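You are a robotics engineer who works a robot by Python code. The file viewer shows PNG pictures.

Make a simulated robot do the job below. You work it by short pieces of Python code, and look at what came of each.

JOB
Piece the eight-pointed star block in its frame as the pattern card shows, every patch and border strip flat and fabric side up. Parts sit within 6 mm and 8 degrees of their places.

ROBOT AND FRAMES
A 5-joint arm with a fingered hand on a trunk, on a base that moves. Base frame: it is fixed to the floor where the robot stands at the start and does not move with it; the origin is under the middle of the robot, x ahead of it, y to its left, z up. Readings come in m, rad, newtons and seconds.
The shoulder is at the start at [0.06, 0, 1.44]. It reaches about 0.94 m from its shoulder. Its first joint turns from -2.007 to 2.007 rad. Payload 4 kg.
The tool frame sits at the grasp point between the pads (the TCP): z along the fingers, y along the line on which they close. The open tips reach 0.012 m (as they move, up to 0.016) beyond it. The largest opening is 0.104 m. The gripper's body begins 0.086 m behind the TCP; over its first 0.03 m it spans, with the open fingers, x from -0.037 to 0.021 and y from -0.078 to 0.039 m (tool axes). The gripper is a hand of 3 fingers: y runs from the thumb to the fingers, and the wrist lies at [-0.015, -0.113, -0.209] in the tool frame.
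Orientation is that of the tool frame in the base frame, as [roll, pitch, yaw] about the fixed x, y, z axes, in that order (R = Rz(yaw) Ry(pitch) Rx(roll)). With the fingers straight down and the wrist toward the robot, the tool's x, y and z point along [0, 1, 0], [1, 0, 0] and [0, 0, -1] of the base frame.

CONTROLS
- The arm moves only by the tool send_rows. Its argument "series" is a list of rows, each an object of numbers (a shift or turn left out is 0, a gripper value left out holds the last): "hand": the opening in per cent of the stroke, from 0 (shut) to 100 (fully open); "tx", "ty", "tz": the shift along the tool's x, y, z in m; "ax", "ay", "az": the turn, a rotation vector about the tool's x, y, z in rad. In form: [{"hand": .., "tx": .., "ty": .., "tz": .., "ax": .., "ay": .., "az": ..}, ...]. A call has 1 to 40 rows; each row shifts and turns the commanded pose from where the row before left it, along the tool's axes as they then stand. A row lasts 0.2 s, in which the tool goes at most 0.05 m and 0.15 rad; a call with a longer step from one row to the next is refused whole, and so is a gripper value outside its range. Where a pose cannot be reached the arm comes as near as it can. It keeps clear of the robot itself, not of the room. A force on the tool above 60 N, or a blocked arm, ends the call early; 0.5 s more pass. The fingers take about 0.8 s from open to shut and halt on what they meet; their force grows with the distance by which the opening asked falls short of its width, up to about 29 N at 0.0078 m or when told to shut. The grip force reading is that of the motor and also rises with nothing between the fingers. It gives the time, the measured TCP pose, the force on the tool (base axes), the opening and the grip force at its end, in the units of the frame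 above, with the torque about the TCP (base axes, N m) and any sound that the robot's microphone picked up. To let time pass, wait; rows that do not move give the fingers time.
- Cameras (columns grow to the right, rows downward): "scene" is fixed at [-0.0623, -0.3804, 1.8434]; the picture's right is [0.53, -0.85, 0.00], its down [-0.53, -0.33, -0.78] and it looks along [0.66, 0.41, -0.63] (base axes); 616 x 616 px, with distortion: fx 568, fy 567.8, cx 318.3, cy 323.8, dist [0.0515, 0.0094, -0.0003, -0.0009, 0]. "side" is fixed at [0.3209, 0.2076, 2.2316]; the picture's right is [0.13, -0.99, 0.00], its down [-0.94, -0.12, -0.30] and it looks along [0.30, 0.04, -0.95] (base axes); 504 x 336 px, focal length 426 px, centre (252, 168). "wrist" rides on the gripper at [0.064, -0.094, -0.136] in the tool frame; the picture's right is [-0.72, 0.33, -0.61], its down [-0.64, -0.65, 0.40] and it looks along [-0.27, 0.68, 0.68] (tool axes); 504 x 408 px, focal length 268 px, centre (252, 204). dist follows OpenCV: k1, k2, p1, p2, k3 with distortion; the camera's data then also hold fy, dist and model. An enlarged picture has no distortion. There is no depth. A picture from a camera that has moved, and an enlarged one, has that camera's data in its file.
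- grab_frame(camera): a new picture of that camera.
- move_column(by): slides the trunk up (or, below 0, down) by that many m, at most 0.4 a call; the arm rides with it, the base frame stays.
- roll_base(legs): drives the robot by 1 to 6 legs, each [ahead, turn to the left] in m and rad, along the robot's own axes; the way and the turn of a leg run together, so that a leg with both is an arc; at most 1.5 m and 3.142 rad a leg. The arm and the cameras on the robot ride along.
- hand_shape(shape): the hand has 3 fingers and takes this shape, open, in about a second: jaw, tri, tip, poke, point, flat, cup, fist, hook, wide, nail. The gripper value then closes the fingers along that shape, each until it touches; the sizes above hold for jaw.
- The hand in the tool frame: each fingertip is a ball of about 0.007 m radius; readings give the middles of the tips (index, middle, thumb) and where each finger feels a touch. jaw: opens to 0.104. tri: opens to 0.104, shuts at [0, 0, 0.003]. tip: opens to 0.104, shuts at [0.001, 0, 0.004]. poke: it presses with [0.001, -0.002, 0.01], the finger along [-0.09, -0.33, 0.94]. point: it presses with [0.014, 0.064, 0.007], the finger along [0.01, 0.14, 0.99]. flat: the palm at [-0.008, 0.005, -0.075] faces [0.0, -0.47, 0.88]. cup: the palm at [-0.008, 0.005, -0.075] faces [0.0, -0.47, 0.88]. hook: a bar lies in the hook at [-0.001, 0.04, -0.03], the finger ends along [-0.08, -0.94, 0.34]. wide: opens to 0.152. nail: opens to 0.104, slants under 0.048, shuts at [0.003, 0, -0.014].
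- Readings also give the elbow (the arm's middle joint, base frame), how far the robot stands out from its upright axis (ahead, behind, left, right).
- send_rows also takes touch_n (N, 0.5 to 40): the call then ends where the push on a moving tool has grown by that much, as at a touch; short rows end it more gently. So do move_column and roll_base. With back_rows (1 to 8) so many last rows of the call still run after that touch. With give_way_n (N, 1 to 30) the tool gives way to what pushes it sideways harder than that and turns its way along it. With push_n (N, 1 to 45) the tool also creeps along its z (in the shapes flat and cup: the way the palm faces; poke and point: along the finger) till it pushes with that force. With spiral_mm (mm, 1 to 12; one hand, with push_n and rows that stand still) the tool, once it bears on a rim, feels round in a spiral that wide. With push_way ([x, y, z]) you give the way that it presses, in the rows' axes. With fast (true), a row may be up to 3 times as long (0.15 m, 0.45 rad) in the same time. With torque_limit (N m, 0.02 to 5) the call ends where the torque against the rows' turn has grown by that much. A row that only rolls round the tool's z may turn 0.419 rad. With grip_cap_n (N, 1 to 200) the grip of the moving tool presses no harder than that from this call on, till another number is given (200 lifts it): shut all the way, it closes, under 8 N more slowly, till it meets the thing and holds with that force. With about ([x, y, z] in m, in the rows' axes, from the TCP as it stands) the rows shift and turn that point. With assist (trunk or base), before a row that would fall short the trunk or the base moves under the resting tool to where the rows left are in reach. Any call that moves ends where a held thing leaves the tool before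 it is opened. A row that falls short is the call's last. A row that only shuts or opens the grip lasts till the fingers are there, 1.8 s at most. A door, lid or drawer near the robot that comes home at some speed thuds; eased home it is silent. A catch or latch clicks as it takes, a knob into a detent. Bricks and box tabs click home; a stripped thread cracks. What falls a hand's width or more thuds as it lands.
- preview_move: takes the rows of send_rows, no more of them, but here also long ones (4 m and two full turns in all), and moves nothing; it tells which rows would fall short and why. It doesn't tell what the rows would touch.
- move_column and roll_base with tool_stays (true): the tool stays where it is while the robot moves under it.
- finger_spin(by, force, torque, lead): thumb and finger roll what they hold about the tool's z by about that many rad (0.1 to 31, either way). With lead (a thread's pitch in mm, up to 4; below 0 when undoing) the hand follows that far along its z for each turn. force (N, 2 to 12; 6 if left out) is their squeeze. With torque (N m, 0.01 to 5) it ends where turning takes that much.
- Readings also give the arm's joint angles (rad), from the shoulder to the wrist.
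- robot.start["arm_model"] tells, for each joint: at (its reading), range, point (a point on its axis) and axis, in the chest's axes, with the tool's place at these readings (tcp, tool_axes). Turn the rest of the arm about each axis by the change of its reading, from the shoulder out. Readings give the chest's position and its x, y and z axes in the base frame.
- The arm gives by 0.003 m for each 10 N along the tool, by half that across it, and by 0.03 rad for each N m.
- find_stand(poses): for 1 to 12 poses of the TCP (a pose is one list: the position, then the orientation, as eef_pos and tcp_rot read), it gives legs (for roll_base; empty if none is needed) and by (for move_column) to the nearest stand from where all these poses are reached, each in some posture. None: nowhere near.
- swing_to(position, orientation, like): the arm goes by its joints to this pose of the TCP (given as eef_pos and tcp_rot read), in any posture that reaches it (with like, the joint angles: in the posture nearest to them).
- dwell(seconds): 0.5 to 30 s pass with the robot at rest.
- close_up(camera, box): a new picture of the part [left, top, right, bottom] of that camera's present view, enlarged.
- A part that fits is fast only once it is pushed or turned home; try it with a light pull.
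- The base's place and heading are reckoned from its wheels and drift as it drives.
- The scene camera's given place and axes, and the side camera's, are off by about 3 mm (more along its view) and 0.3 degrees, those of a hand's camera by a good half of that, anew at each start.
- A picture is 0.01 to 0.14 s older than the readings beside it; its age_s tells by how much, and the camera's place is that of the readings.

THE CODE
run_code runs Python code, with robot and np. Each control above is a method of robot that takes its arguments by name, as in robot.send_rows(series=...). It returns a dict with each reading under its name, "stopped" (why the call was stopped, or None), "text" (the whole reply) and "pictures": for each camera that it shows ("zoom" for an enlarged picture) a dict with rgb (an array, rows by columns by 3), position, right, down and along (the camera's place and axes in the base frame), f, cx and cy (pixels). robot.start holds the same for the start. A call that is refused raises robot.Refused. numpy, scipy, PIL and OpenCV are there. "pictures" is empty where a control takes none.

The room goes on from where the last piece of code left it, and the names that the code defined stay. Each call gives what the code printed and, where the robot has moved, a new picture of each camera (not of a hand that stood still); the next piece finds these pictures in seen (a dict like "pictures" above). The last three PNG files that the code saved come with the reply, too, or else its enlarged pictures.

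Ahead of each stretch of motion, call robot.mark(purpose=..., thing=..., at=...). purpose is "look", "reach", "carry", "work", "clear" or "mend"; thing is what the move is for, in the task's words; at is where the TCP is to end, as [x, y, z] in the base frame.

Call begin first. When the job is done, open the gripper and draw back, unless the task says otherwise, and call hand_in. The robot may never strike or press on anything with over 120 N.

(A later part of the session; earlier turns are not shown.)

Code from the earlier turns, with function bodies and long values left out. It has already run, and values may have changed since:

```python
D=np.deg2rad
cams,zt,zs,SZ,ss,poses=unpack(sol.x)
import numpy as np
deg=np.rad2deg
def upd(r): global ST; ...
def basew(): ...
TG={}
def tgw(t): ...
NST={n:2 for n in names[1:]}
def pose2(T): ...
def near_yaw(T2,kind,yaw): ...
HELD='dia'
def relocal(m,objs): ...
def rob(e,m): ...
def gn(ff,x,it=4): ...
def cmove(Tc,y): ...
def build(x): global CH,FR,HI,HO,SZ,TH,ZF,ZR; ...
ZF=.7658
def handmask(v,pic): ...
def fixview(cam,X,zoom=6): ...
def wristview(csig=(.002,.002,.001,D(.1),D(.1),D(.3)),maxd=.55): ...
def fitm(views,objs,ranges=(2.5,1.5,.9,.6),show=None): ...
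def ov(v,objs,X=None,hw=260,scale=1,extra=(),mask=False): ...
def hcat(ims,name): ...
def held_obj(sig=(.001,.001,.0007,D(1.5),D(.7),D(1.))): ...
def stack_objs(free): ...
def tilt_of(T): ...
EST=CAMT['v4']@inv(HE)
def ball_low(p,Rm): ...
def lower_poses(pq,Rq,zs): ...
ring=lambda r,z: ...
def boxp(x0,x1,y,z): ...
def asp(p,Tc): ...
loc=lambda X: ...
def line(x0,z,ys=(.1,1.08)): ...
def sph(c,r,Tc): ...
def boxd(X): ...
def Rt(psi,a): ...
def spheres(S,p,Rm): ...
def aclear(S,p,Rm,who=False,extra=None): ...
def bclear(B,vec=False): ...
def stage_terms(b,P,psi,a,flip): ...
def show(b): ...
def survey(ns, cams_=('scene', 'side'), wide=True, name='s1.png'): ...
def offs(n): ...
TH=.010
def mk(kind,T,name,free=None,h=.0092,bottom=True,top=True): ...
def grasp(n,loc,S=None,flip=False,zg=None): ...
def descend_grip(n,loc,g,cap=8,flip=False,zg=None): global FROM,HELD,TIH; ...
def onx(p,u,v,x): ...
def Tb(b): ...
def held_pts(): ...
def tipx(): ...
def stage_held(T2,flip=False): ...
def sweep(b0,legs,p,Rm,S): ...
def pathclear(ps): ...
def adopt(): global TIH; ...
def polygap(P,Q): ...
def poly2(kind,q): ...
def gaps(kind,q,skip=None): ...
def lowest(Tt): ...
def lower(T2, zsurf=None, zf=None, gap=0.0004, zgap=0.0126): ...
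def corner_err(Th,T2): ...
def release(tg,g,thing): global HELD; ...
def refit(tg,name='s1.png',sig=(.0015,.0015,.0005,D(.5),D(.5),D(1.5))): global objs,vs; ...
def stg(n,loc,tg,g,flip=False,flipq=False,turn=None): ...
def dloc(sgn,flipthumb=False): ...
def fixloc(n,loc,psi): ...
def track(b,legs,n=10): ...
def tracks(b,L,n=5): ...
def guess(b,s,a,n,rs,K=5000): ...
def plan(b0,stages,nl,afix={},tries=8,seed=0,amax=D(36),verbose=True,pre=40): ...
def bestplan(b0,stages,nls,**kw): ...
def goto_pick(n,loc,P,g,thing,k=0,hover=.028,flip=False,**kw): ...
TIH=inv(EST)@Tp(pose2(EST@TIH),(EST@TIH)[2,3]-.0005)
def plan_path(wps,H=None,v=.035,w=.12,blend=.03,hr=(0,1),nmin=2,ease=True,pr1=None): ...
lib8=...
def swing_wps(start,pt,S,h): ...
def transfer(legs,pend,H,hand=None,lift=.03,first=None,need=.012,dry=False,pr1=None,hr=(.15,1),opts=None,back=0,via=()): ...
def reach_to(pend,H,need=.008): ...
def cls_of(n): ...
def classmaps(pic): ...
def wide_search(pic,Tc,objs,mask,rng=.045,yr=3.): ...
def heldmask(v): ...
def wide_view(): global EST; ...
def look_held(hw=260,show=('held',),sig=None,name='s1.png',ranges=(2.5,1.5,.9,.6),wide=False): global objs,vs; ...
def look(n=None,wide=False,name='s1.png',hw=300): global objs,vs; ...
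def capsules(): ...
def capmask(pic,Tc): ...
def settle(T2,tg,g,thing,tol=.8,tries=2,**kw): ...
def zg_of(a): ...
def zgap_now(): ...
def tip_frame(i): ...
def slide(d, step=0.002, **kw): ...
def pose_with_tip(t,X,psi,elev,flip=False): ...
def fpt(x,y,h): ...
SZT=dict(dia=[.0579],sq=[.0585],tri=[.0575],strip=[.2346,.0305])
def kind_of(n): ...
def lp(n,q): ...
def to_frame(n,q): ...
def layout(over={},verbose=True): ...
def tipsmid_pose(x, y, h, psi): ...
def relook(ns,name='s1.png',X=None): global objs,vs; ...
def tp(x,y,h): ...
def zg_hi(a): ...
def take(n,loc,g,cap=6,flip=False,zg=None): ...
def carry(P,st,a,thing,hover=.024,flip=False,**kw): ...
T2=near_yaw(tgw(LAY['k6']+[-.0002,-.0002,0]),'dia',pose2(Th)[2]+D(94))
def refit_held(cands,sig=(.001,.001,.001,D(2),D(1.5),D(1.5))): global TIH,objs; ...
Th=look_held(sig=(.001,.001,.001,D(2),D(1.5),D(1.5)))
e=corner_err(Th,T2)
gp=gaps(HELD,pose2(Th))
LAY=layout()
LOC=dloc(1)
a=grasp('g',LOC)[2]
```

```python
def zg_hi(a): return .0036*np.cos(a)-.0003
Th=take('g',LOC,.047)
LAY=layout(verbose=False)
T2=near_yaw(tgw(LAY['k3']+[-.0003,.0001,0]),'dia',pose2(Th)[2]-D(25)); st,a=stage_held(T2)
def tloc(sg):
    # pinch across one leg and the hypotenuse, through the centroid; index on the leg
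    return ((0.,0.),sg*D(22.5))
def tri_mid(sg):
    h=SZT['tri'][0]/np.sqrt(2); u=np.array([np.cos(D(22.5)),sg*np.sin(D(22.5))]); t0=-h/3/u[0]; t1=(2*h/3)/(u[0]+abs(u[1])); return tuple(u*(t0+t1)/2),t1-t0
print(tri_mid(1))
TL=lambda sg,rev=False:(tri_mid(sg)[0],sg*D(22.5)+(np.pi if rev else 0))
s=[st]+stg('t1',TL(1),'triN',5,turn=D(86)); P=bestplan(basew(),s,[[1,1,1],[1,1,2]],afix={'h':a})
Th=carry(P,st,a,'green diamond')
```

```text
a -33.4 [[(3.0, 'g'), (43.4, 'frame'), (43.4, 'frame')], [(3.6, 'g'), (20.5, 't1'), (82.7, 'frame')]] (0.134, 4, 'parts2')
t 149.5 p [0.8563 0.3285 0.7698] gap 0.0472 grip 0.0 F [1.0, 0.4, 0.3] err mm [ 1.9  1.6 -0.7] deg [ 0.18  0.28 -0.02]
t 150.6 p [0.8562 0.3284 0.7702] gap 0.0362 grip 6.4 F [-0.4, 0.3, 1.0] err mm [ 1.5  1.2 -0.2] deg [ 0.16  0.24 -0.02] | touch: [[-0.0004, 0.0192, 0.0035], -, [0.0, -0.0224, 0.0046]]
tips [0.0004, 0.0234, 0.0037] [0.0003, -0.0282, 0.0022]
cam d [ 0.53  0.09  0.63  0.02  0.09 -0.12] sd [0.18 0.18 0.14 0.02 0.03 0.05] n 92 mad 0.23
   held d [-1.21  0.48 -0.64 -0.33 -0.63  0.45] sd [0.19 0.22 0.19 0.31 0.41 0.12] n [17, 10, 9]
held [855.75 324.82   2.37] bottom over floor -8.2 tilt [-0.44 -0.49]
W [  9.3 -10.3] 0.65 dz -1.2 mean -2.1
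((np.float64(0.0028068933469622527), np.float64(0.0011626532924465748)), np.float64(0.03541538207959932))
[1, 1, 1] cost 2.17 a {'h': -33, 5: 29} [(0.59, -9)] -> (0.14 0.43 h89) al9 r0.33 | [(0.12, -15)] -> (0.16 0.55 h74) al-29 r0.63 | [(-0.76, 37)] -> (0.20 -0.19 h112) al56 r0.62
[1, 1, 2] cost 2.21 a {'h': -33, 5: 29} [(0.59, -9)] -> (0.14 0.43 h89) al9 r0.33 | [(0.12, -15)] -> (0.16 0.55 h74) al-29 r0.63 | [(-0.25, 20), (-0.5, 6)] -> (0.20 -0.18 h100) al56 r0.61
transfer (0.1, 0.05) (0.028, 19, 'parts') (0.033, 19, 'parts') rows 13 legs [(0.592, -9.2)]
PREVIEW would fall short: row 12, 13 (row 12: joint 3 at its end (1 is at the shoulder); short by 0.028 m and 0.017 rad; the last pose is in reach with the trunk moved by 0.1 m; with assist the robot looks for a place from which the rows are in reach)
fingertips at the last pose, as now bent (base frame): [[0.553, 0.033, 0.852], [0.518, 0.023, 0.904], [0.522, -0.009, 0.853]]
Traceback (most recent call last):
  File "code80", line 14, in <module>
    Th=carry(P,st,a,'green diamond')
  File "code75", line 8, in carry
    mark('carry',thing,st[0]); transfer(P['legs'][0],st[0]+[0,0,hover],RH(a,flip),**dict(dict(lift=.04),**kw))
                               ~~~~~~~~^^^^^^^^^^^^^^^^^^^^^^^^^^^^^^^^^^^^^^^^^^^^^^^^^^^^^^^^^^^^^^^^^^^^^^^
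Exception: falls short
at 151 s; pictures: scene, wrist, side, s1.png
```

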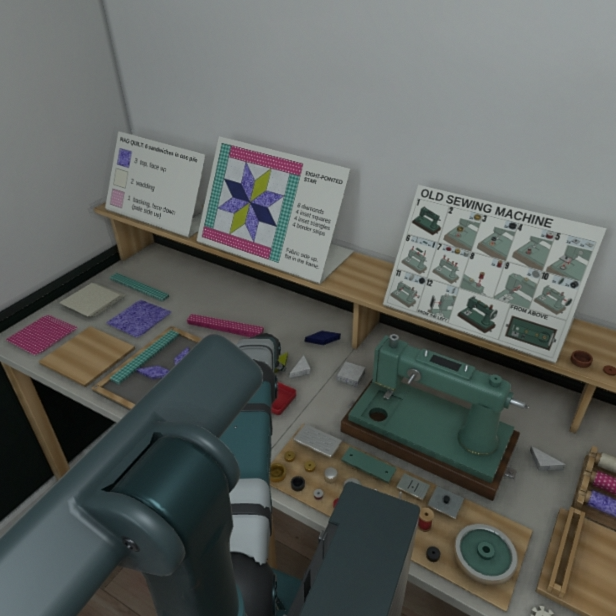

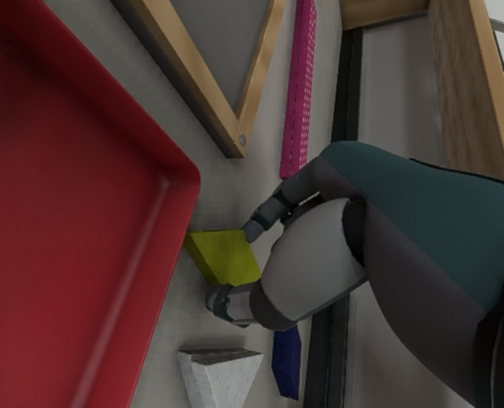

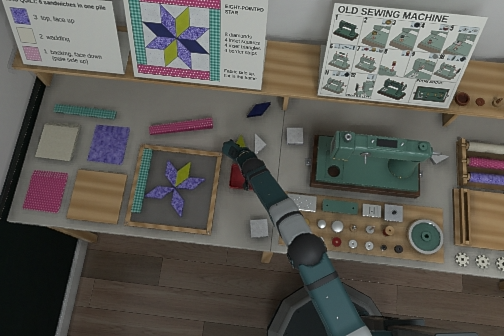

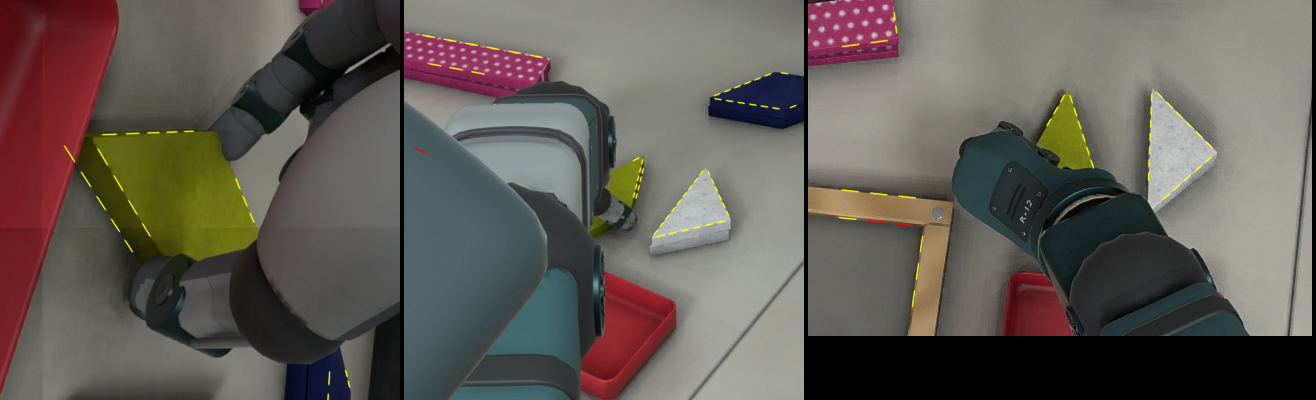

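```python
exec(lib8.replace("[(0,0),(0,.02),(.05,0),","[(0,0),(0,.02),(0,.032),(.05,0),").replace("if r-dr<.38 and dr>0","if r-dr<.46 and dr>0"))
Th=carry(P,st,a,'green diamond')
```

```text
transfer (0, 0.032) (0.013, 19, 'parts') (0.031, 15, 'parts') rows 11 legs [(0.592, -9.2)]
t 153.3 p [0.6399 0.0404 0.8353] gap 0.0352 grip 6.3 F [-0.2, -0.6, -0.7] err mm [-0.8 -0.4 -1.5] deg [-0.05 -0.02  0.15] | touch: [[0.0001, 0.0197, 0.0045], -, [0.0018, -0.0222, 0.0036]]
t 156.8 p [0.6189 0.5467 0.8349] gap 0.0352 grip 6.0 F [0.0, -0.2, 0.3] | touch: [[0.0004, 0.019, 0.0037], -, [0.001, -0.0218, 0.0036]]
base [0.1409 0.4253] 89.9
wide [5.2 3.8] -0.0 score 207 of 1022 pts
cam d [-0.93  1.81 -0.64 -0.17 -0.19 -0.18] sd [0.07 0.28 0.24 0.04 0.04 0.04] n 177 mad 0.25
W [13.4 -3.9] 0.58 dz -1.9 mean -2.0
cam d [ 0.07  0.09  0.09 -0.04  0.01  0.03] sd [0.05 0.12 0.1  0.02 0.02 0.02] n 208 mad 0.36
   held d [ 0.33 -0.35 -0.8  -0.13 -1.17 -0.86] sd [0.16 0.19 0.14 0.33 0.42 0.18] n [13, 21, 12]
held [623.54 549.5  -22.34] bottom over floor 55.1 tilt [-1.66 -0.78]
W [13.7 -4. ] 0.6 dz -1.8 mean -2.0
target [618.8771 553.1949 -21.6869] tilt needed [0.4662 0.0836] in hand [ 0.0009 -0.0015  0.0043] base [0.1457 0.4315 1.5676] [0.1422 0.4276 0.3822 0.1815]
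at 157 s; pictures: scene, wrist, side, s1.png
```

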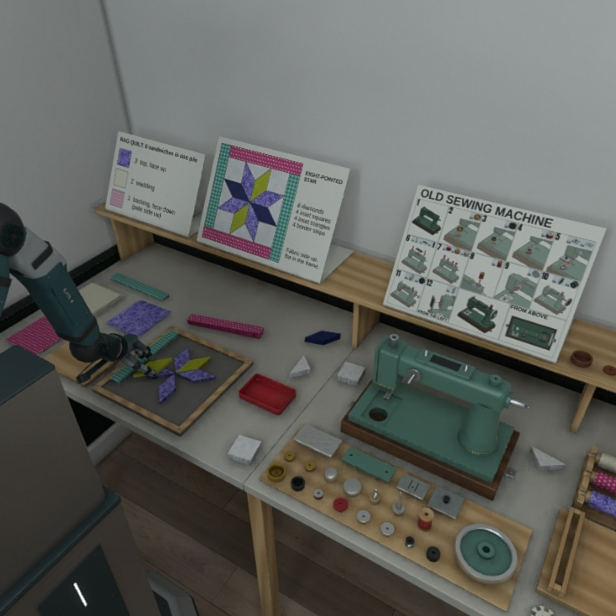

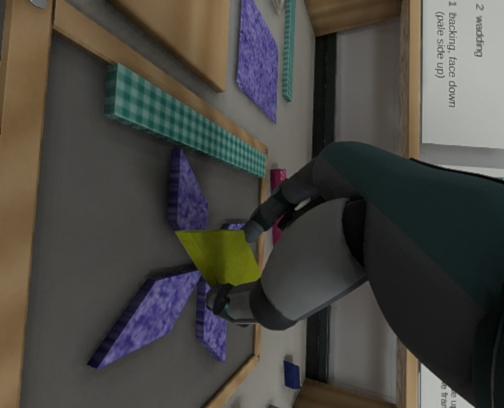

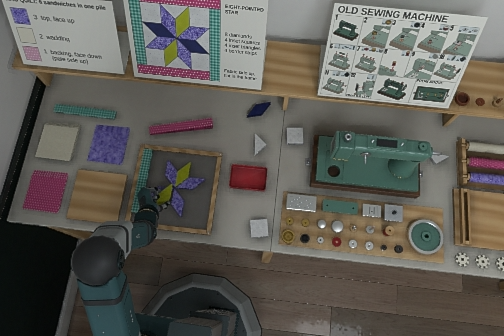

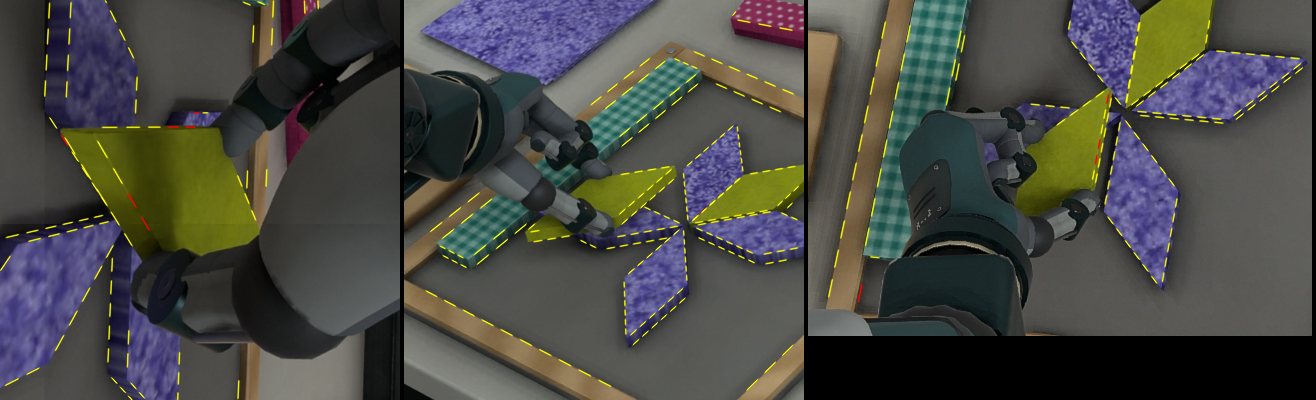

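```python
def mouth(T2,up=.0012,zgap=None):
    lower(T2,zsurf=ZF+TH,zf=ZF+TH,gap=up,zgap=zgap_now()-.0006 if zgap is None else zgap); Th=look_held(sig=(.001,.001,.0008,D(1.5),D(1),D(1.2)),hw=500 if HELD=='strip' else 260)
    print('corner err %.2f'%corner_err(Th,T2),gaps(HELD,pose2(Th)),'lowest corner over tops %.1f'%((lowest(Th)-ZF-TH)*1000),'TCP over tops %.1f'%((EST[2,3]-ZF-TH)*1000)); return Th
def insert(T2,zgap=None,zsurf=None):
    lower(T2,zsurf=ZF+TH if zsurf is None else zsurf,zgap=zgap_now()-.0006 if zgap is None else zgap); Th=look_held(sig=(.001,.001,.0008,D(1.5),D(1),D(1.2)),hw=500 if HELD=='strip' else 260)
    print('corner err %.2f'%corner_err(Th,T2),gaps(HELD,pose2(Th)),'lowest corner over tops %.1f'%((lowest(Th)-ZF-TH)*1000),'TCP over tops %.1f'%((EST[2,3]-ZF-TH)*1000)); return Th
print(zgap_now()); Th=mouth(T2,up=.0005)
```

```text
0.012803129466525303
tilt [0.47 0.08] tile ends 0.7 mm up
t 158.1 p [0.619  0.5566 0.7893] gap 0.0352 grip 6.3 F [-0.3, 0.1, -0.7] err mm [ 0.1  1.1 -1.3] deg [ 0.18 -0.12  0.03] | touch: [[-0.0002, 0.0183, 0.0044], -, [0.001, -0.0219, 0.0044]]
cam d [ 0.07 -0.43  0.23  0.04 -0.14 -0.13] sd [0.06 0.13 0.09 0.02 0.02 0.02] n 165 mad 0.34
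   held d [ 0.09  0.04 -0.14 -0.09  0.01  0.05] sd [0.14 0.16 0.14 0.29 0.4  0.14] n [16, 21, 16]
held [619.15 552.74 -21.76] bottom over floor 11.0 tilt [-0.13 -0.46]
W [13.9 -5.3] 0.61 dz -1.1 mean -1.9
corner err 0.58 {'k4': 0.49, 'k2': 1.16, 'k7': 2.65} lowest corner over tops 0.8 TCP over tops 15.2
at 158 s; pictures: scene, wrist, side, s1.png
```

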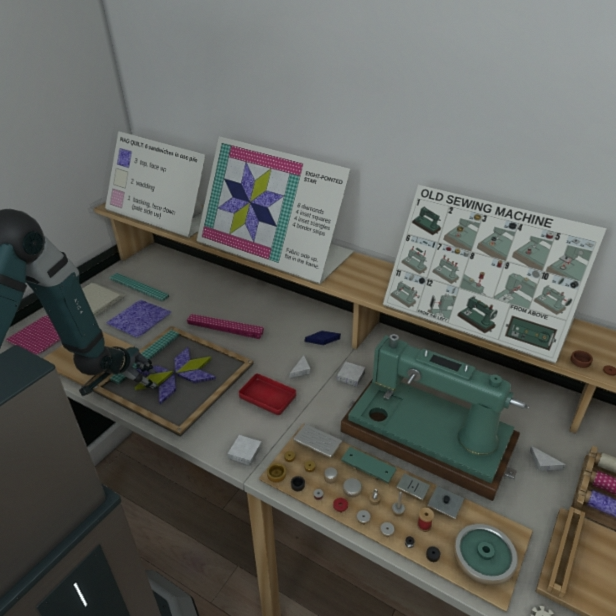

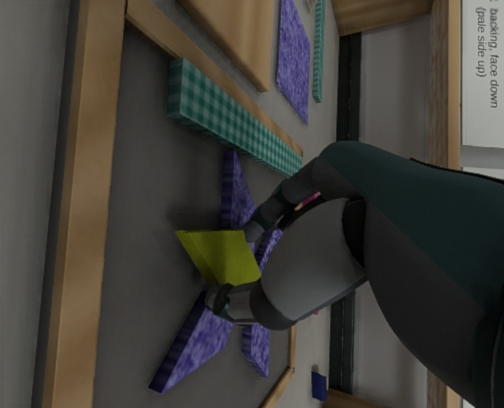

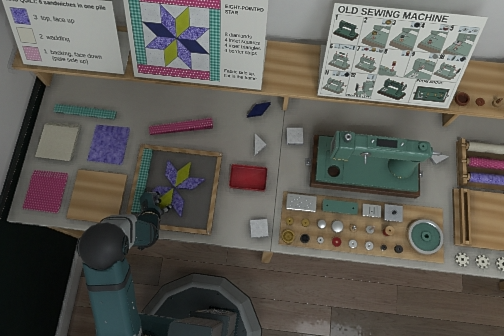

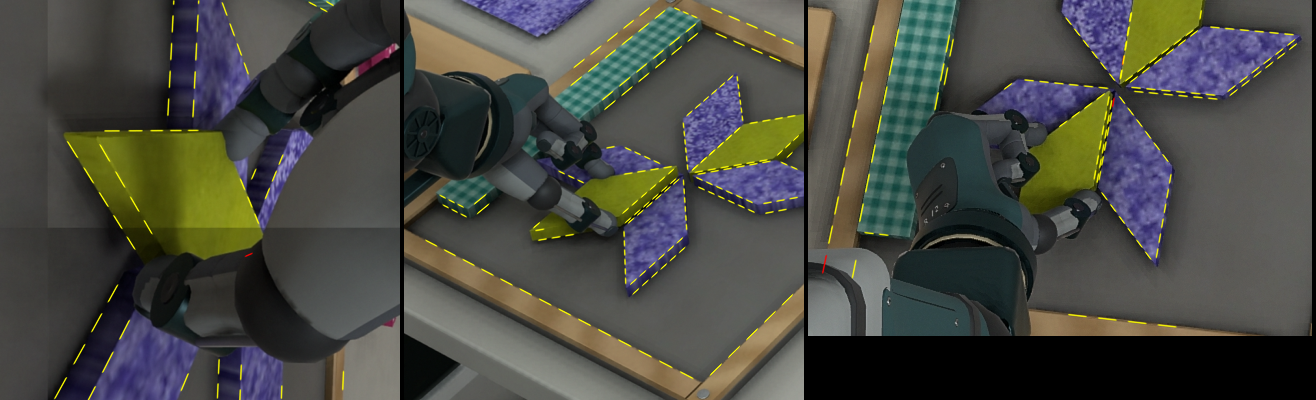

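```python
Th=insert(T2)
if min(gaps(HELD,pose2(Th)).values())>.1 and lowest(Th)<ZF+TH-.0008: release('k3',.046,'green diamond')
```

```text
tilt [0.45 0.08] tile ends 8.1 mm up
t 158.9 p [0.6188 0.5556 0.7881] gap 0.0350 grip 5.5 F [0.9, -0.9, 2.7] err mm [-0.   0.2  0.1] deg [0.07 0.04 0.13] | touch: [[0.0022, 0.0211, 0.0068], -, [0.0016, -0.022, 0.0039]]
cam d [ 0.09  0.47  0.33 -0.05  0.04  0.03] sd [0.06 0.13 0.09 0.02 0.02 0.03] n 162 mad 0.34
   held d [-0.19 -0.01  0.1  -0.16 -0.04 -0.14] sd [0.14 0.16 0.14 0.3  0.38 0.15] n [17, 21, 15]
held [618.79 553.57 -21.77] bottom over floor 8.4 tilt [-0.01 -0.33]
W [14.7 -4.9] 0.63 dz -1.7 mean -1.8
corner err 0.45 {'k4': 1.32, 'k2': 0.81, 'k7': 3.44} lowest corner over tops -1.7 TCP over tops 12.5
t 160.1 p [0.6192 0.5561 0.7881] gap 0.0460 grip 0.0 F [-0.4, -1.1, 2.8] err mm [ 0.3  0.2 -0.2] deg [ 0.11 -0.01  0.1 ] | touch: [[0.0037, 0.0319, 0.0117], -, -]
tips [0.0002, 0.0285, 0.0044] [0.0001, -0.0321, 0.0029]
cam d [-0.15 -0.13 -0.15  0.02  0.01 -0.02] sd [0.06 0.12 0.09 0.02 0.02 0.03] n 179 mad 0.35
   k3 d [-0.67 -0.45 -0.58 -0.12 -0.69  0.66] sd [0.16 0.06 0.11 0.24 0.13 0.09] n [25, 20, 11]
W [14.6 -4.8] 0.63 dz -1.7 mean -1.8
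k3 off [-3.07  0.41  0.31] z -0.6 tilt [-0.69  0.12] {'k4': 0.82, 'k2': 1.64, 'k7': 3.57}
at 160 s; pictures: scene, wrist, side, s1.png
```

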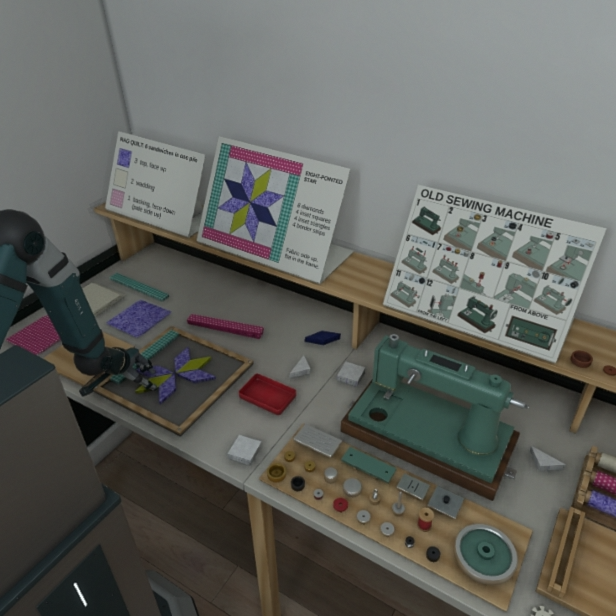

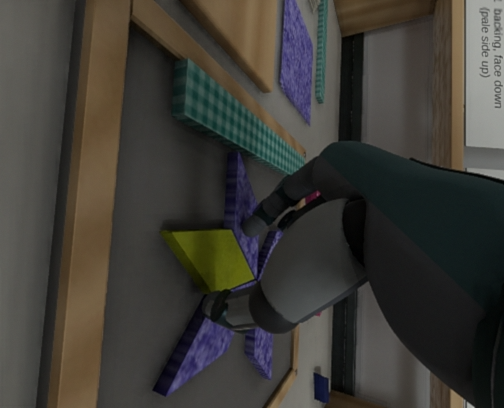

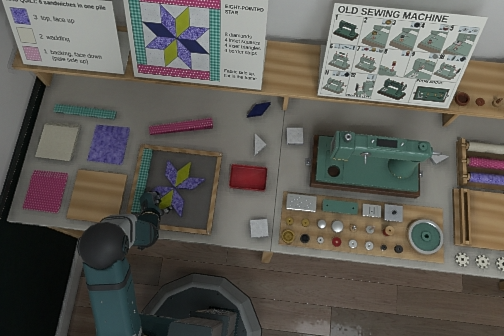

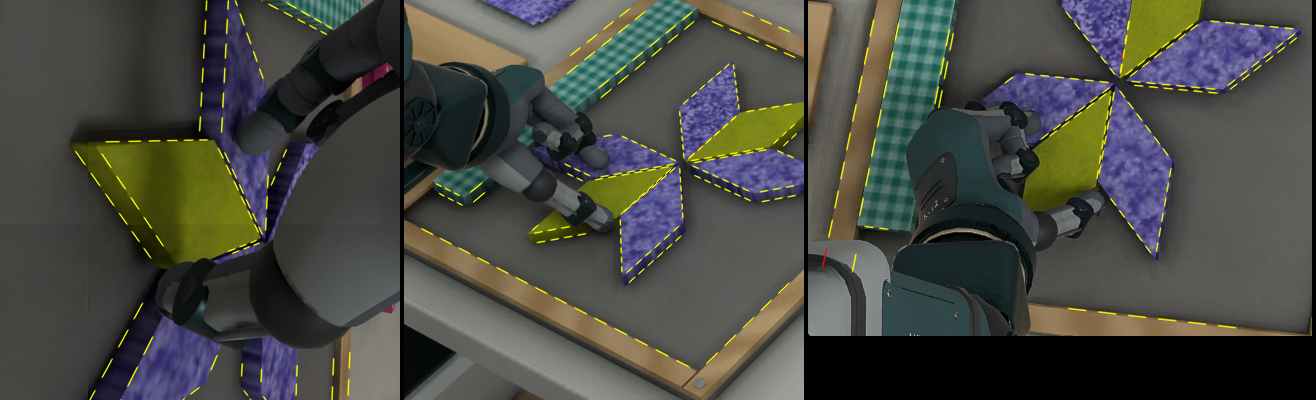

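```python
def zgap_now(): return .0142
LAY=layout(); print({n:np.round((q-TG[n])*[1000,1000,57.3],1).tolist() for n,q in LAY.items()})
LOC=TL(1)
s=stg('t1',LOC,'triN',5,turn=D(86))+stg('n',dloc(-1,True),'k5',6,turn=D(-62))[:1]; P=bestplan(basew(),s,[[1,1,1],[1,2,1]],amax=D(36))
goto_pick('t1',LOC,P,.046,'inset triangle')
look('t1',wide=True); survey(['k2','k3','k4'],wide=False,name='s2.png'); print(deg(grasp('t1',LOC)[2]))
```

```text
tightest [(('stN', 'rim'), 0.43), (('stN', 'rim'), 0.47), (('stF', 'rim'), 0.52), (('stR', 'rim'), 0.58), (('stN', 'k3'), 0.64), (('sqFR', 'k6'), 0.78), (('stF', 'rim'), 0.79)]
{'k1': [0.2, 0.2, -0.2], 'k5': [-0.1, -0.6, -0.3], 'sqFL': [0.6, -0.7, 0.0], 'sqNL': [-1.0, 0.2, 0.2], 'sqNR': [-0.8, -0.2, -0.0], 'sqFR': [1.6, -1.1, 0.4], 'triF': [0.9, -0.9, 0.2], 'triL': [-1.0, -0.4, 0.1], 'triN': [-1.6, -0.6, -0.0], 'triR': [-0.3, -0.8, 0.1], 'stF': [1.1, 0.1, 0.1], 'stN': [-1.3, -0.3, 0.0], 'stR': [0.5, -1.0, -0.1]}
[1, 1, 1] cost 2.14 a {5: 30, 6: -33} [(0.1, -14)] -> (0.16 0.53 h76) al-28 r0.62 | [(-0.76, 35)] -> (0.21 -0.22 h111) al57 r0.64 | [(0.11, -78)] -> (0.24 -0.12 h33) al27 r0.66
[1, 2, 1] cost 2.07 a {5: 33, 6: -32} [(0.08, -12)] -> (0.15 0.51 h78) al-26 r0.61 | [(-0.55, 33), (-0.17, -9)] -> (0.24 -0.20 h101) al59 r0.59 | [(0.06, -49)] -> (0.26 -0.14 h52) al27 r0.66
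transfer (0, 0) (0.108, 3, 'shelf') (0.11, 3, 'shelf') rows 18 legs [(0.076, -11.8)]
t 164.1 p [0.903  0.3345 0.8083] gap 0.0466 grip 0.1 F [0.2, -1.1, 1.0] err mm [1.1 3.2 0.2] deg [0.15 0.17 0.11]
t 165.5 p [0.8757 0.2594 0.8076] gap 0.0466 grip 0.1 F [-0.5, 0.2, -0.6]
base [0.1527 0.5044] 78.2
wide [-4.4  1.4] -1.2 score 25 of 77 pts
cam d [ 1.93 -4.54 -1.36 -0.01  0.04  0.92] sd [0.59 0.67 0.55 0.1  0.1  0.17] n 44 mad 0.10
cam d [-0.15 -0.44 -0.09  0.01 -0.    0.12] sd [0.49 0.55 0.49 0.08 0.08 0.14] n 43 mad 0.06
   t1 d [-0.07  0.08  0.    0.    0.   -0.1 ] sd [0.32 0.34 0.   0.   0.   0.25] n [9]
W [12.1 -5.9] 0.5 dz -2.6 mean -1.8
base [0.1514 0.5029] 78.1 clear [0.162 0.365 0.311 0.184]
   k2 d [0.16 0.12 0.   0.   0.   0.06] sd [0.05 0.12 0.   0.   0.   0.1 ] n [27, 28]
k2 off [-0.29 -1.62  0.35]
   k3 d [-0.14 -0.32  0.    0.    0.    0.5 ] sd [0.13 0.07 0.   0.   0.   0.12] n [30, 20]
k3 off [-3.21  0.09  0.82]
   k4 d [0.25 0.22 0.   0.   0.   0.12] sd [0.1  0.07 0.   0.   0.   0.1 ] n [30, 12]
k4 off [-0.09  1.03 -0.43]
33.07779004206842
at 165 s; pictures: scene, wrist, side, s1.png
```

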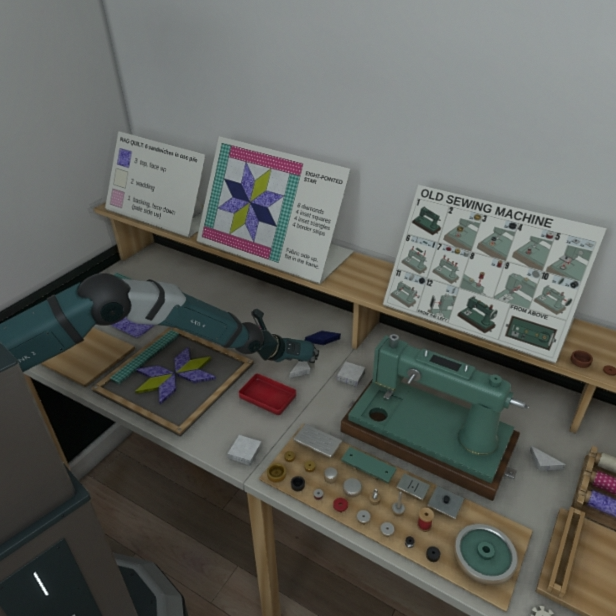

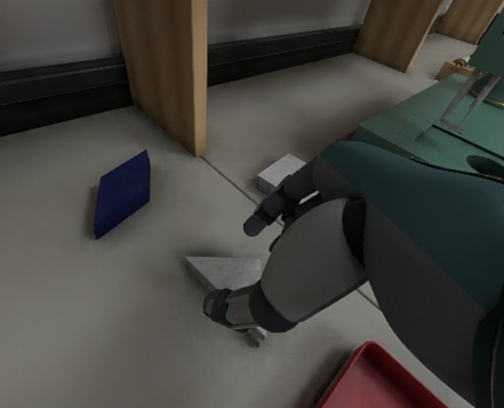

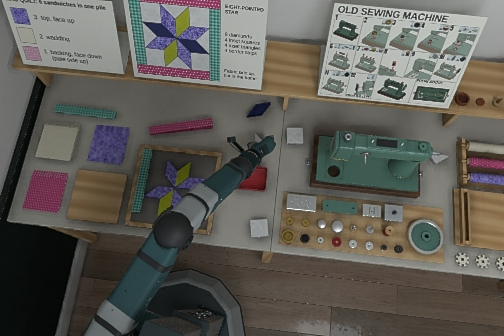

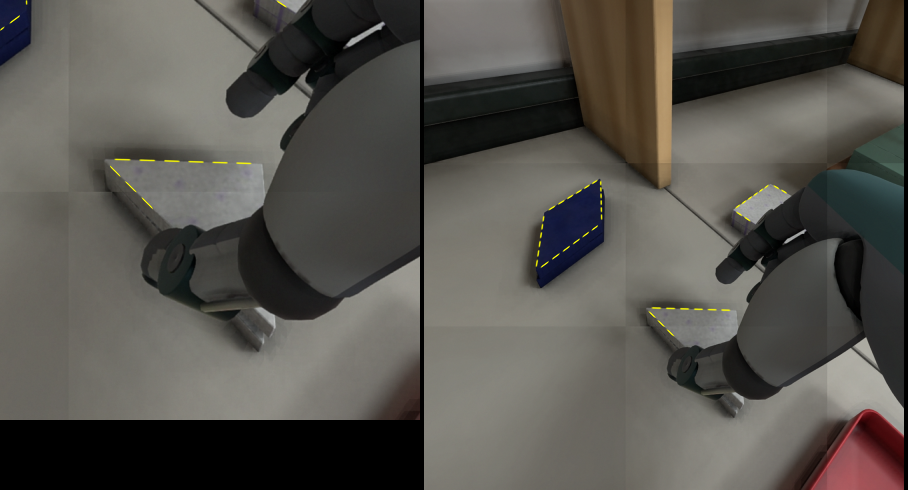

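```python
TL=lambda sg,rev=False:(tuple(np.array(tri_mid(sg)[0])+.0025*np.array([-np.sin(D(22.5)),sg*np.cos(D(22.5))])),sg*D(22.5)+(np.pi if rev else 0))
LOC=TL(1)
Th=take('t1',LOC,.0466,zg=.002); print(TIH[:3,3],poses['t1'],ST['r']['fingertips'])
```

```text
a 33.3 [[(5.3, 't1'), (65.9, 'sq2'), (102.6, 'n')], [(5.8, 't1'), (100.1, 'frame'), (100.1, 'frame')]] (0.118, 3, 'parts2')
t 166.7 p [0.8757 0.2538 0.7826] gap 0.0466 grip 0.0 F [-0.7, -0.5, 0.2] err mm [ 0.1 -1.4  2.8] deg [0.02 0.32 0.06]
t 168.0 p [0.8758 0.2537 0.7826] gap 0.0313 grip 6.1 F [0.7, -0.4, -0.8] err mm [ 0.2 -1.3  2.4] deg [0.02 0.28 0.05] | touch: [[-0.0006, 0.0174, 0.0031], -, [-0.0018, -0.019, 0.0027]]
tips [-0.0002, 0.0221, 0.0039] [0.0007, -0.0232, 0.0031]
cam d [-0.01  0.31 -0.06  0.01  0.18  0.03] sd [0.32 0.37 0.3  0.06 0.07 0.08] n 51 mad 0.16
   t1 d [ 0.63  0.95  0.    0.    0.   -2.  ] sd [0.67 0.39 0.   0.   0.   0.75] n [3, 6, 0]
   held d [ 0.02 -0.09  0.27 -0.24 -0.15 -0.09] sd [0.24 0.16 0.29 0.47 0.55 0.39] n [11, 3, 7]
held [873.46 258.35 -84.63] bottom over floor 2.0 tilt [0.33 0.23]
W [12.  -3.8] 0.41 dz -3.0 mean -1.8
[-0.0012 -0.0035  0.0018] [ 0.874   0.2581 -1.476 ] [[-0.0002, 0.0221, 0.0039], [-0.0078, -0.0047, -0.0524], [0.0007, -0.0232, 0.0031]]
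at 168 s; pictures: scene, wrist, side, s1.png
```

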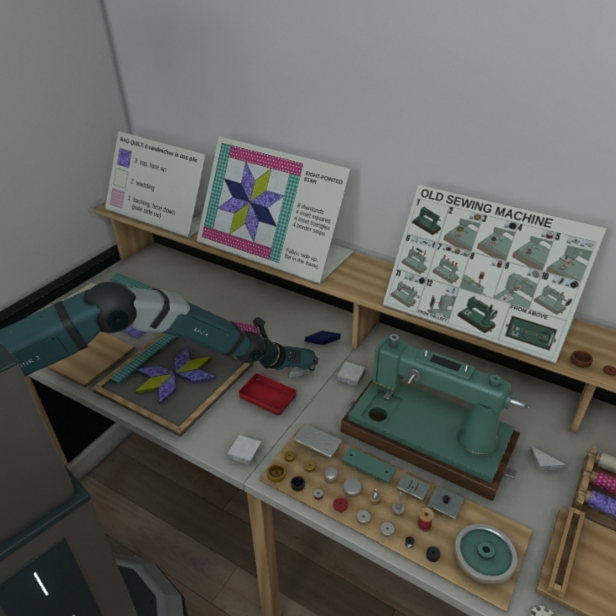

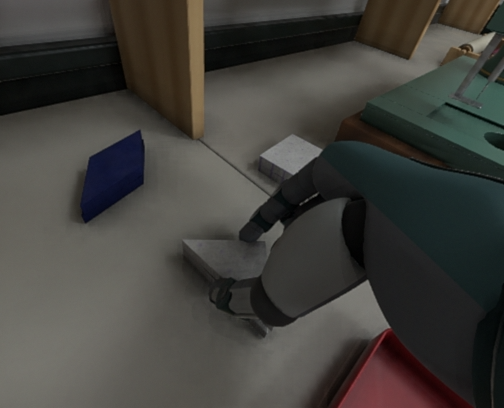

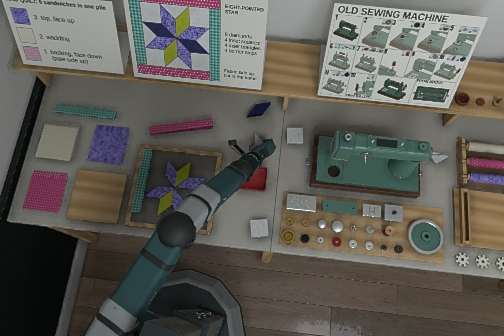

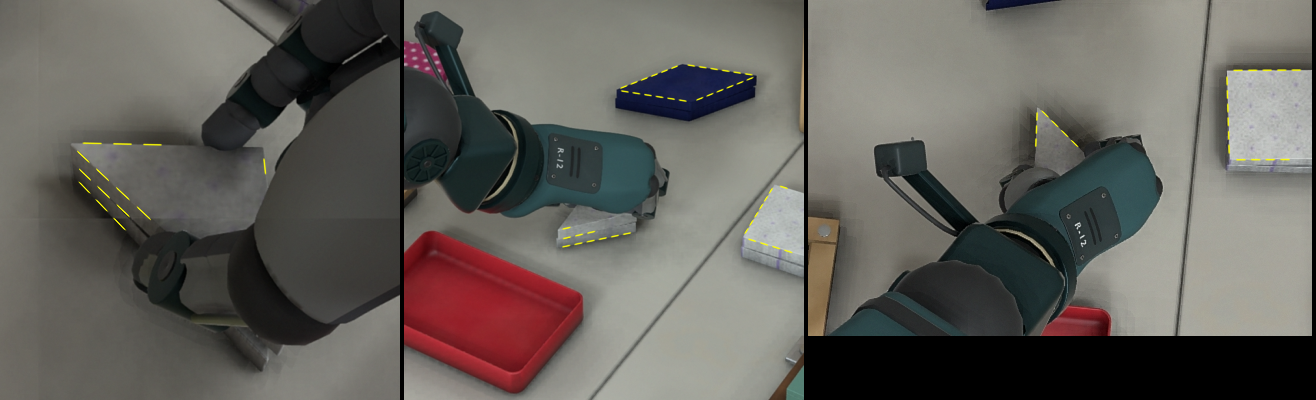

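```python
import inspect
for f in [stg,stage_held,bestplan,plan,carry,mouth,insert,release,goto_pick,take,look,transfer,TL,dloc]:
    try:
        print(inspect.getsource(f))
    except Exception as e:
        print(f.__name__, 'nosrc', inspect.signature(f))
print(basew(), HELD, NST)
from PIL import Image
Image.fromarray(seen['side']['rgb']).save('s.png')
```

```text
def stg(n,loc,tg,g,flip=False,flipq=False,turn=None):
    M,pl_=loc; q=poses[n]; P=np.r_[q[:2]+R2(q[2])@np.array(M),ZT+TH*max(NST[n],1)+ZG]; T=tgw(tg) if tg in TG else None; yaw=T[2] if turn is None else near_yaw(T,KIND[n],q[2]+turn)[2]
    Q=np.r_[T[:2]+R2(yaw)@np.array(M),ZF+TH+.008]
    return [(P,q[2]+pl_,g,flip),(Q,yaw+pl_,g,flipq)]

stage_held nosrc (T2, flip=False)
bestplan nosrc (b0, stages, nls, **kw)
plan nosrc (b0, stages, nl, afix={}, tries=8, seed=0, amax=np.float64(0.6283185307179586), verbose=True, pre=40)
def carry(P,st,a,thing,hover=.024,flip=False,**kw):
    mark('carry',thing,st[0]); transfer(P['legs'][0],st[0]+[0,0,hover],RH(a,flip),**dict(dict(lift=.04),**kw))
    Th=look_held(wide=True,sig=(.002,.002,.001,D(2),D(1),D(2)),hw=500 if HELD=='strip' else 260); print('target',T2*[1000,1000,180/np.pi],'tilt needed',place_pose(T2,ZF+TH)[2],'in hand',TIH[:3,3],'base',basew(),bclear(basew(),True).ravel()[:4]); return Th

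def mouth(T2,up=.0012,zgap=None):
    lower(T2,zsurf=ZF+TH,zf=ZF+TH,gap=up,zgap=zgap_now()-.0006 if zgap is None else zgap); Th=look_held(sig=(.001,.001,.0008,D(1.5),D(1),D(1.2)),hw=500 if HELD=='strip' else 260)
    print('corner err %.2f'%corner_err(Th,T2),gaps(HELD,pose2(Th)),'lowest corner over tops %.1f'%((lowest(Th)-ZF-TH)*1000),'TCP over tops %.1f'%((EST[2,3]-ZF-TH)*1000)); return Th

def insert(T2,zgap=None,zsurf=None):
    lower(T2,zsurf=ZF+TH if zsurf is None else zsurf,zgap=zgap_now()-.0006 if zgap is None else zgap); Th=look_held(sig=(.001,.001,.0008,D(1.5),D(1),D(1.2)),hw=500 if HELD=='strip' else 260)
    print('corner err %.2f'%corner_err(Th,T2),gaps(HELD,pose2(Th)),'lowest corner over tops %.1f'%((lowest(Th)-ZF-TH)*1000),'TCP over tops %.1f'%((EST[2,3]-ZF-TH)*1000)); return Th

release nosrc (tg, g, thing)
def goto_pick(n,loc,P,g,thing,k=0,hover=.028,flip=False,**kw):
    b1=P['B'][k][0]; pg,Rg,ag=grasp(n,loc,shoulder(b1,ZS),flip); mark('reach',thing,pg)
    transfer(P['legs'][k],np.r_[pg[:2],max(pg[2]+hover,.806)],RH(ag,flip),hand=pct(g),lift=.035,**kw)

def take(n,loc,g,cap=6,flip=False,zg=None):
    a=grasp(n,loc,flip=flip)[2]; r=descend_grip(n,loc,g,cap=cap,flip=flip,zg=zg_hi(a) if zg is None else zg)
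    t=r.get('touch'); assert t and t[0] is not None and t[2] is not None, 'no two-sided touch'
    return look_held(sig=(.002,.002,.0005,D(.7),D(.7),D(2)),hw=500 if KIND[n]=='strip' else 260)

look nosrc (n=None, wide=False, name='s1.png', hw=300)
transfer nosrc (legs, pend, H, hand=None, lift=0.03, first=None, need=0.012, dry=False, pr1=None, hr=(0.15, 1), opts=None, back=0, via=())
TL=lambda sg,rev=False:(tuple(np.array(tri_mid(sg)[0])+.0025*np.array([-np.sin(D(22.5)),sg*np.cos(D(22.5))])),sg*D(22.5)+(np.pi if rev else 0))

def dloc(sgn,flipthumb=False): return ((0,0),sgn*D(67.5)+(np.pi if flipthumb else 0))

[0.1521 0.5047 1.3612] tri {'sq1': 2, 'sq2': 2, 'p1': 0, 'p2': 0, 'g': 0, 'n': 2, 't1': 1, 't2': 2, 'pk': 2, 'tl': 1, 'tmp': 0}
at 168 s; pictures: s.png
```

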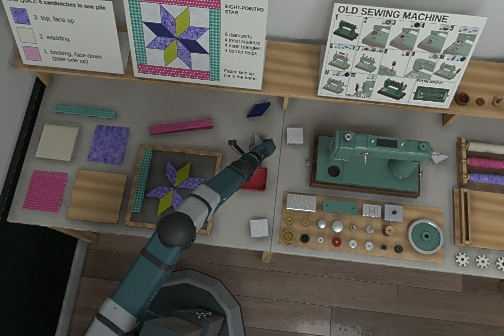

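```python
LAY=layout()
print({k:(np.round(np.array(v)[:2]*1000,1).tolist(),round(np.degrees(v[2]),1)) for k,v in LAY.items()})
print('held',pose2(EST@TIH), 'TIH',TIH[:3,3])
T2=near_yaw(tgw(LAY['triN']),'tri',pose2(EST@TIH)[2]+D(86)); print('T2',T2, np.degrees(T2[2]-pose2(EST@TIH)[2]))
st,a=stage_held(T2); print(st,np.degrees(a))
import time
t0=time.time()
la=stg('n',dloc(-1,True),'k5','n1',turn=D(-62))
print(la)
P=bestplan(basew(),[st]+la,[[2,1,2],[1,1,2],[2,2,2]],afix={'h':a})
print(time.time()-t0)
print(P)
Image.fromarray(seen['wrist']['rgb']).save('s.png')
```

```text
tightest [(('stN', 'rim'), 0.31), (('stN', 'rim'), 0.38), (('stN', 'k3'), 0.43), (('stF', 'rim'), 0.52), (('stR', 'rim'), 0.58), (('k3', 'triN'), 0.76), (('stF', 'rim'), 0.77)]
{'k1': ([21.5, 51.6], np.float64(67.3)), 'k5': ([-21.4, -51.8], np.float64(247.2)), 'sqFL': ([73.1, 71.7], np.float64(0.0)), 'sqNL': ([-73.4, 72.4], np.float64(0.3)), 'sqNR': ([-73.3, -72.7], np.float64(0.1)), 'sqFR': ([74.0, -73.5], np.float64(0.4)), 'triF': ([89.2, -0.9], np.float64(180.2)), 'triL': ([-0.9, 87.9], np.float64(270.1)), 'triN': ([-90.1, -1.0], np.float64(360.1)), 'triR': ([-0.3, -89.1], np.float64(90.1)), 'stF': ([119.5, -15.9], np.float64(90.1)), 'stN': ([-119.8, 15.7], np.float64(270.0)), 'stR': ([-15.5, -119.4], np.float64(-0.1))}
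held [ 0.8735  0.2584 -1.4771] TIH [-0.0012 -0.0035  0.0018]
T2 [0.5827 0.5298 0.0205] 85.80649510285066
(array([0.5859, 0.5313, 0.7808]), np.float64(0.4149763799893831), 'h', False) 33.07871029274552
[(array([1.0139, 0.275 , 0.7801]), np.float64(1.1045992358189456), 'n1', False), (array([0.6525, 0.4809, 0.7838]), np.float64(0.018725439565516755), 'n1', False)]
[2, 1, 2] cost 3.39 a {'h': 33, 'n1': -30} [(-0.44, 27), (-0.3, -1)] -> (0.24 -0.22 h103) al59 r0.62 | [(0.08, -64)] -> (0.26 -0.15 h39) al29 r0.66 | [(-0.14, 68), (0.99, -36)] -> (0.23 0.70 h71) al-32 r0.34
[1, 1, 2] no plan
[2, 2, 2] cost 3.48 a {'h': 33, 'n1': -36} [(-0.43, 26), (-0.31, 0)] -> (0.23 -0.22 h103) al59 r0.62 | [(0.1, -12), (0.02, -45)] -> (0.23 -0.10 h46) al25 r0.66 | [(-0.07, 62), (0.92, -41)] -> (0.25 0.73 h67) al-36 r0.33
32.69268441200256
{'cost': np.float64(3.387577516556941), 'legs': [array([[-0.4392,  0.4641],
       [-0.3015, -0.0178]]), array([[ 0.0837, -1.1175]]), array([[-0.1395,  1.1788],
       [ 0.9864, -0.6199]])], 'A': {'h': np.float64(0.5773324069217467), 'n1': np.float64(-0.5284972783817539)}, 'B': [(array([ 0.2352, -0.2229,  1.8076]), np.float64(1.0418681515019503), np.float64(0.6185164895261279)), (array([ 0.2603, -0.1475,  0.6901]), np.float64(0.5148348302834787), np.float64(0.6591921559882372)), (array([0.234, 0.697, 1.249]), np.float64(-0.5710389659699502), np.float64(0.33797205547324494))]}
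at 168 s; pictures: s.png
```

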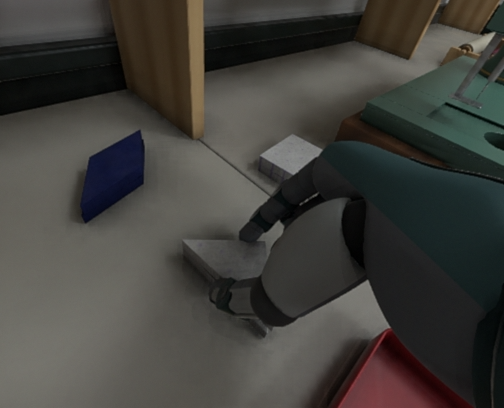

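```python
PN=P
Th=carry(P,st,a,'inset triangle')
```

```text
transfer (0, 0) (0.032, 17, 'wall') (0.043, 17, 'wall') rows 21 legs [(-0.439, 26.6), (-0.302, -1.0)]
t 172.7 p [0.7964 1.0324 0.8053] gap 0.0303 grip 5.7 F [0.3, 0.3, -0.3] err mm [ 2.4 -1.2  0.5] deg [ 0.32 -0.09 -0.23] | touch: [[-0.0011, 0.0175, 0.0029], -, [-0.0007, -0.019, 0.0017]]
t 177.3 p [0.5837 0.5443 0.8062] gap 0.0313 grip 5.9 F [0.1, 1.1, 0.3] | touch: [[-0.0005, 0.0184, 0.0022], -, [-0.0008, -0.0181, 0.0019]]
base [ 0.2271 -0.2092] 103.0
wide [  6.  -16.6] 0.2 score 188 of 1086 pts
cam d [-2.    2.17 -0.54 -0.26 -0.18 -0.26] sd [0.2  0.4  0.39 0.06 0.05 0.05] n 128 mad 0.18
W [ 16.9 -18.5] 0.34 dz -2.4 mean -1.9
cam d [ 0.03  0.88  0.52 -0.16  0.03 -0.06] sd [0.13 0.24 0.25 0.04 0.03 0.04] n 138 mad 0.33
   held d [ 0.87  0.24 -0.65  2.2  -0.54  0.6 ] sd [0.22 0.2  0.37 0.5  0.69 0.28] n [9, 12, 4]
held [585.95 528.3    1.27] bottom over floor 27.3 tilt [-0.01 -1.9 ]
W [ 16.3 -17.5] 0.28 dz -2.1 mean -1.9
target [582.7052 529.8222   1.1737] tilt needed [0.7201 1.2601] in hand [-0.0014 -0.0026  0.0024] base [ 0.2309 -0.2235  1.7959] [0.1675 1.0049 1.0387 0.0519]
at 177 s; pictures: scene, wrist, side, s1.png
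```

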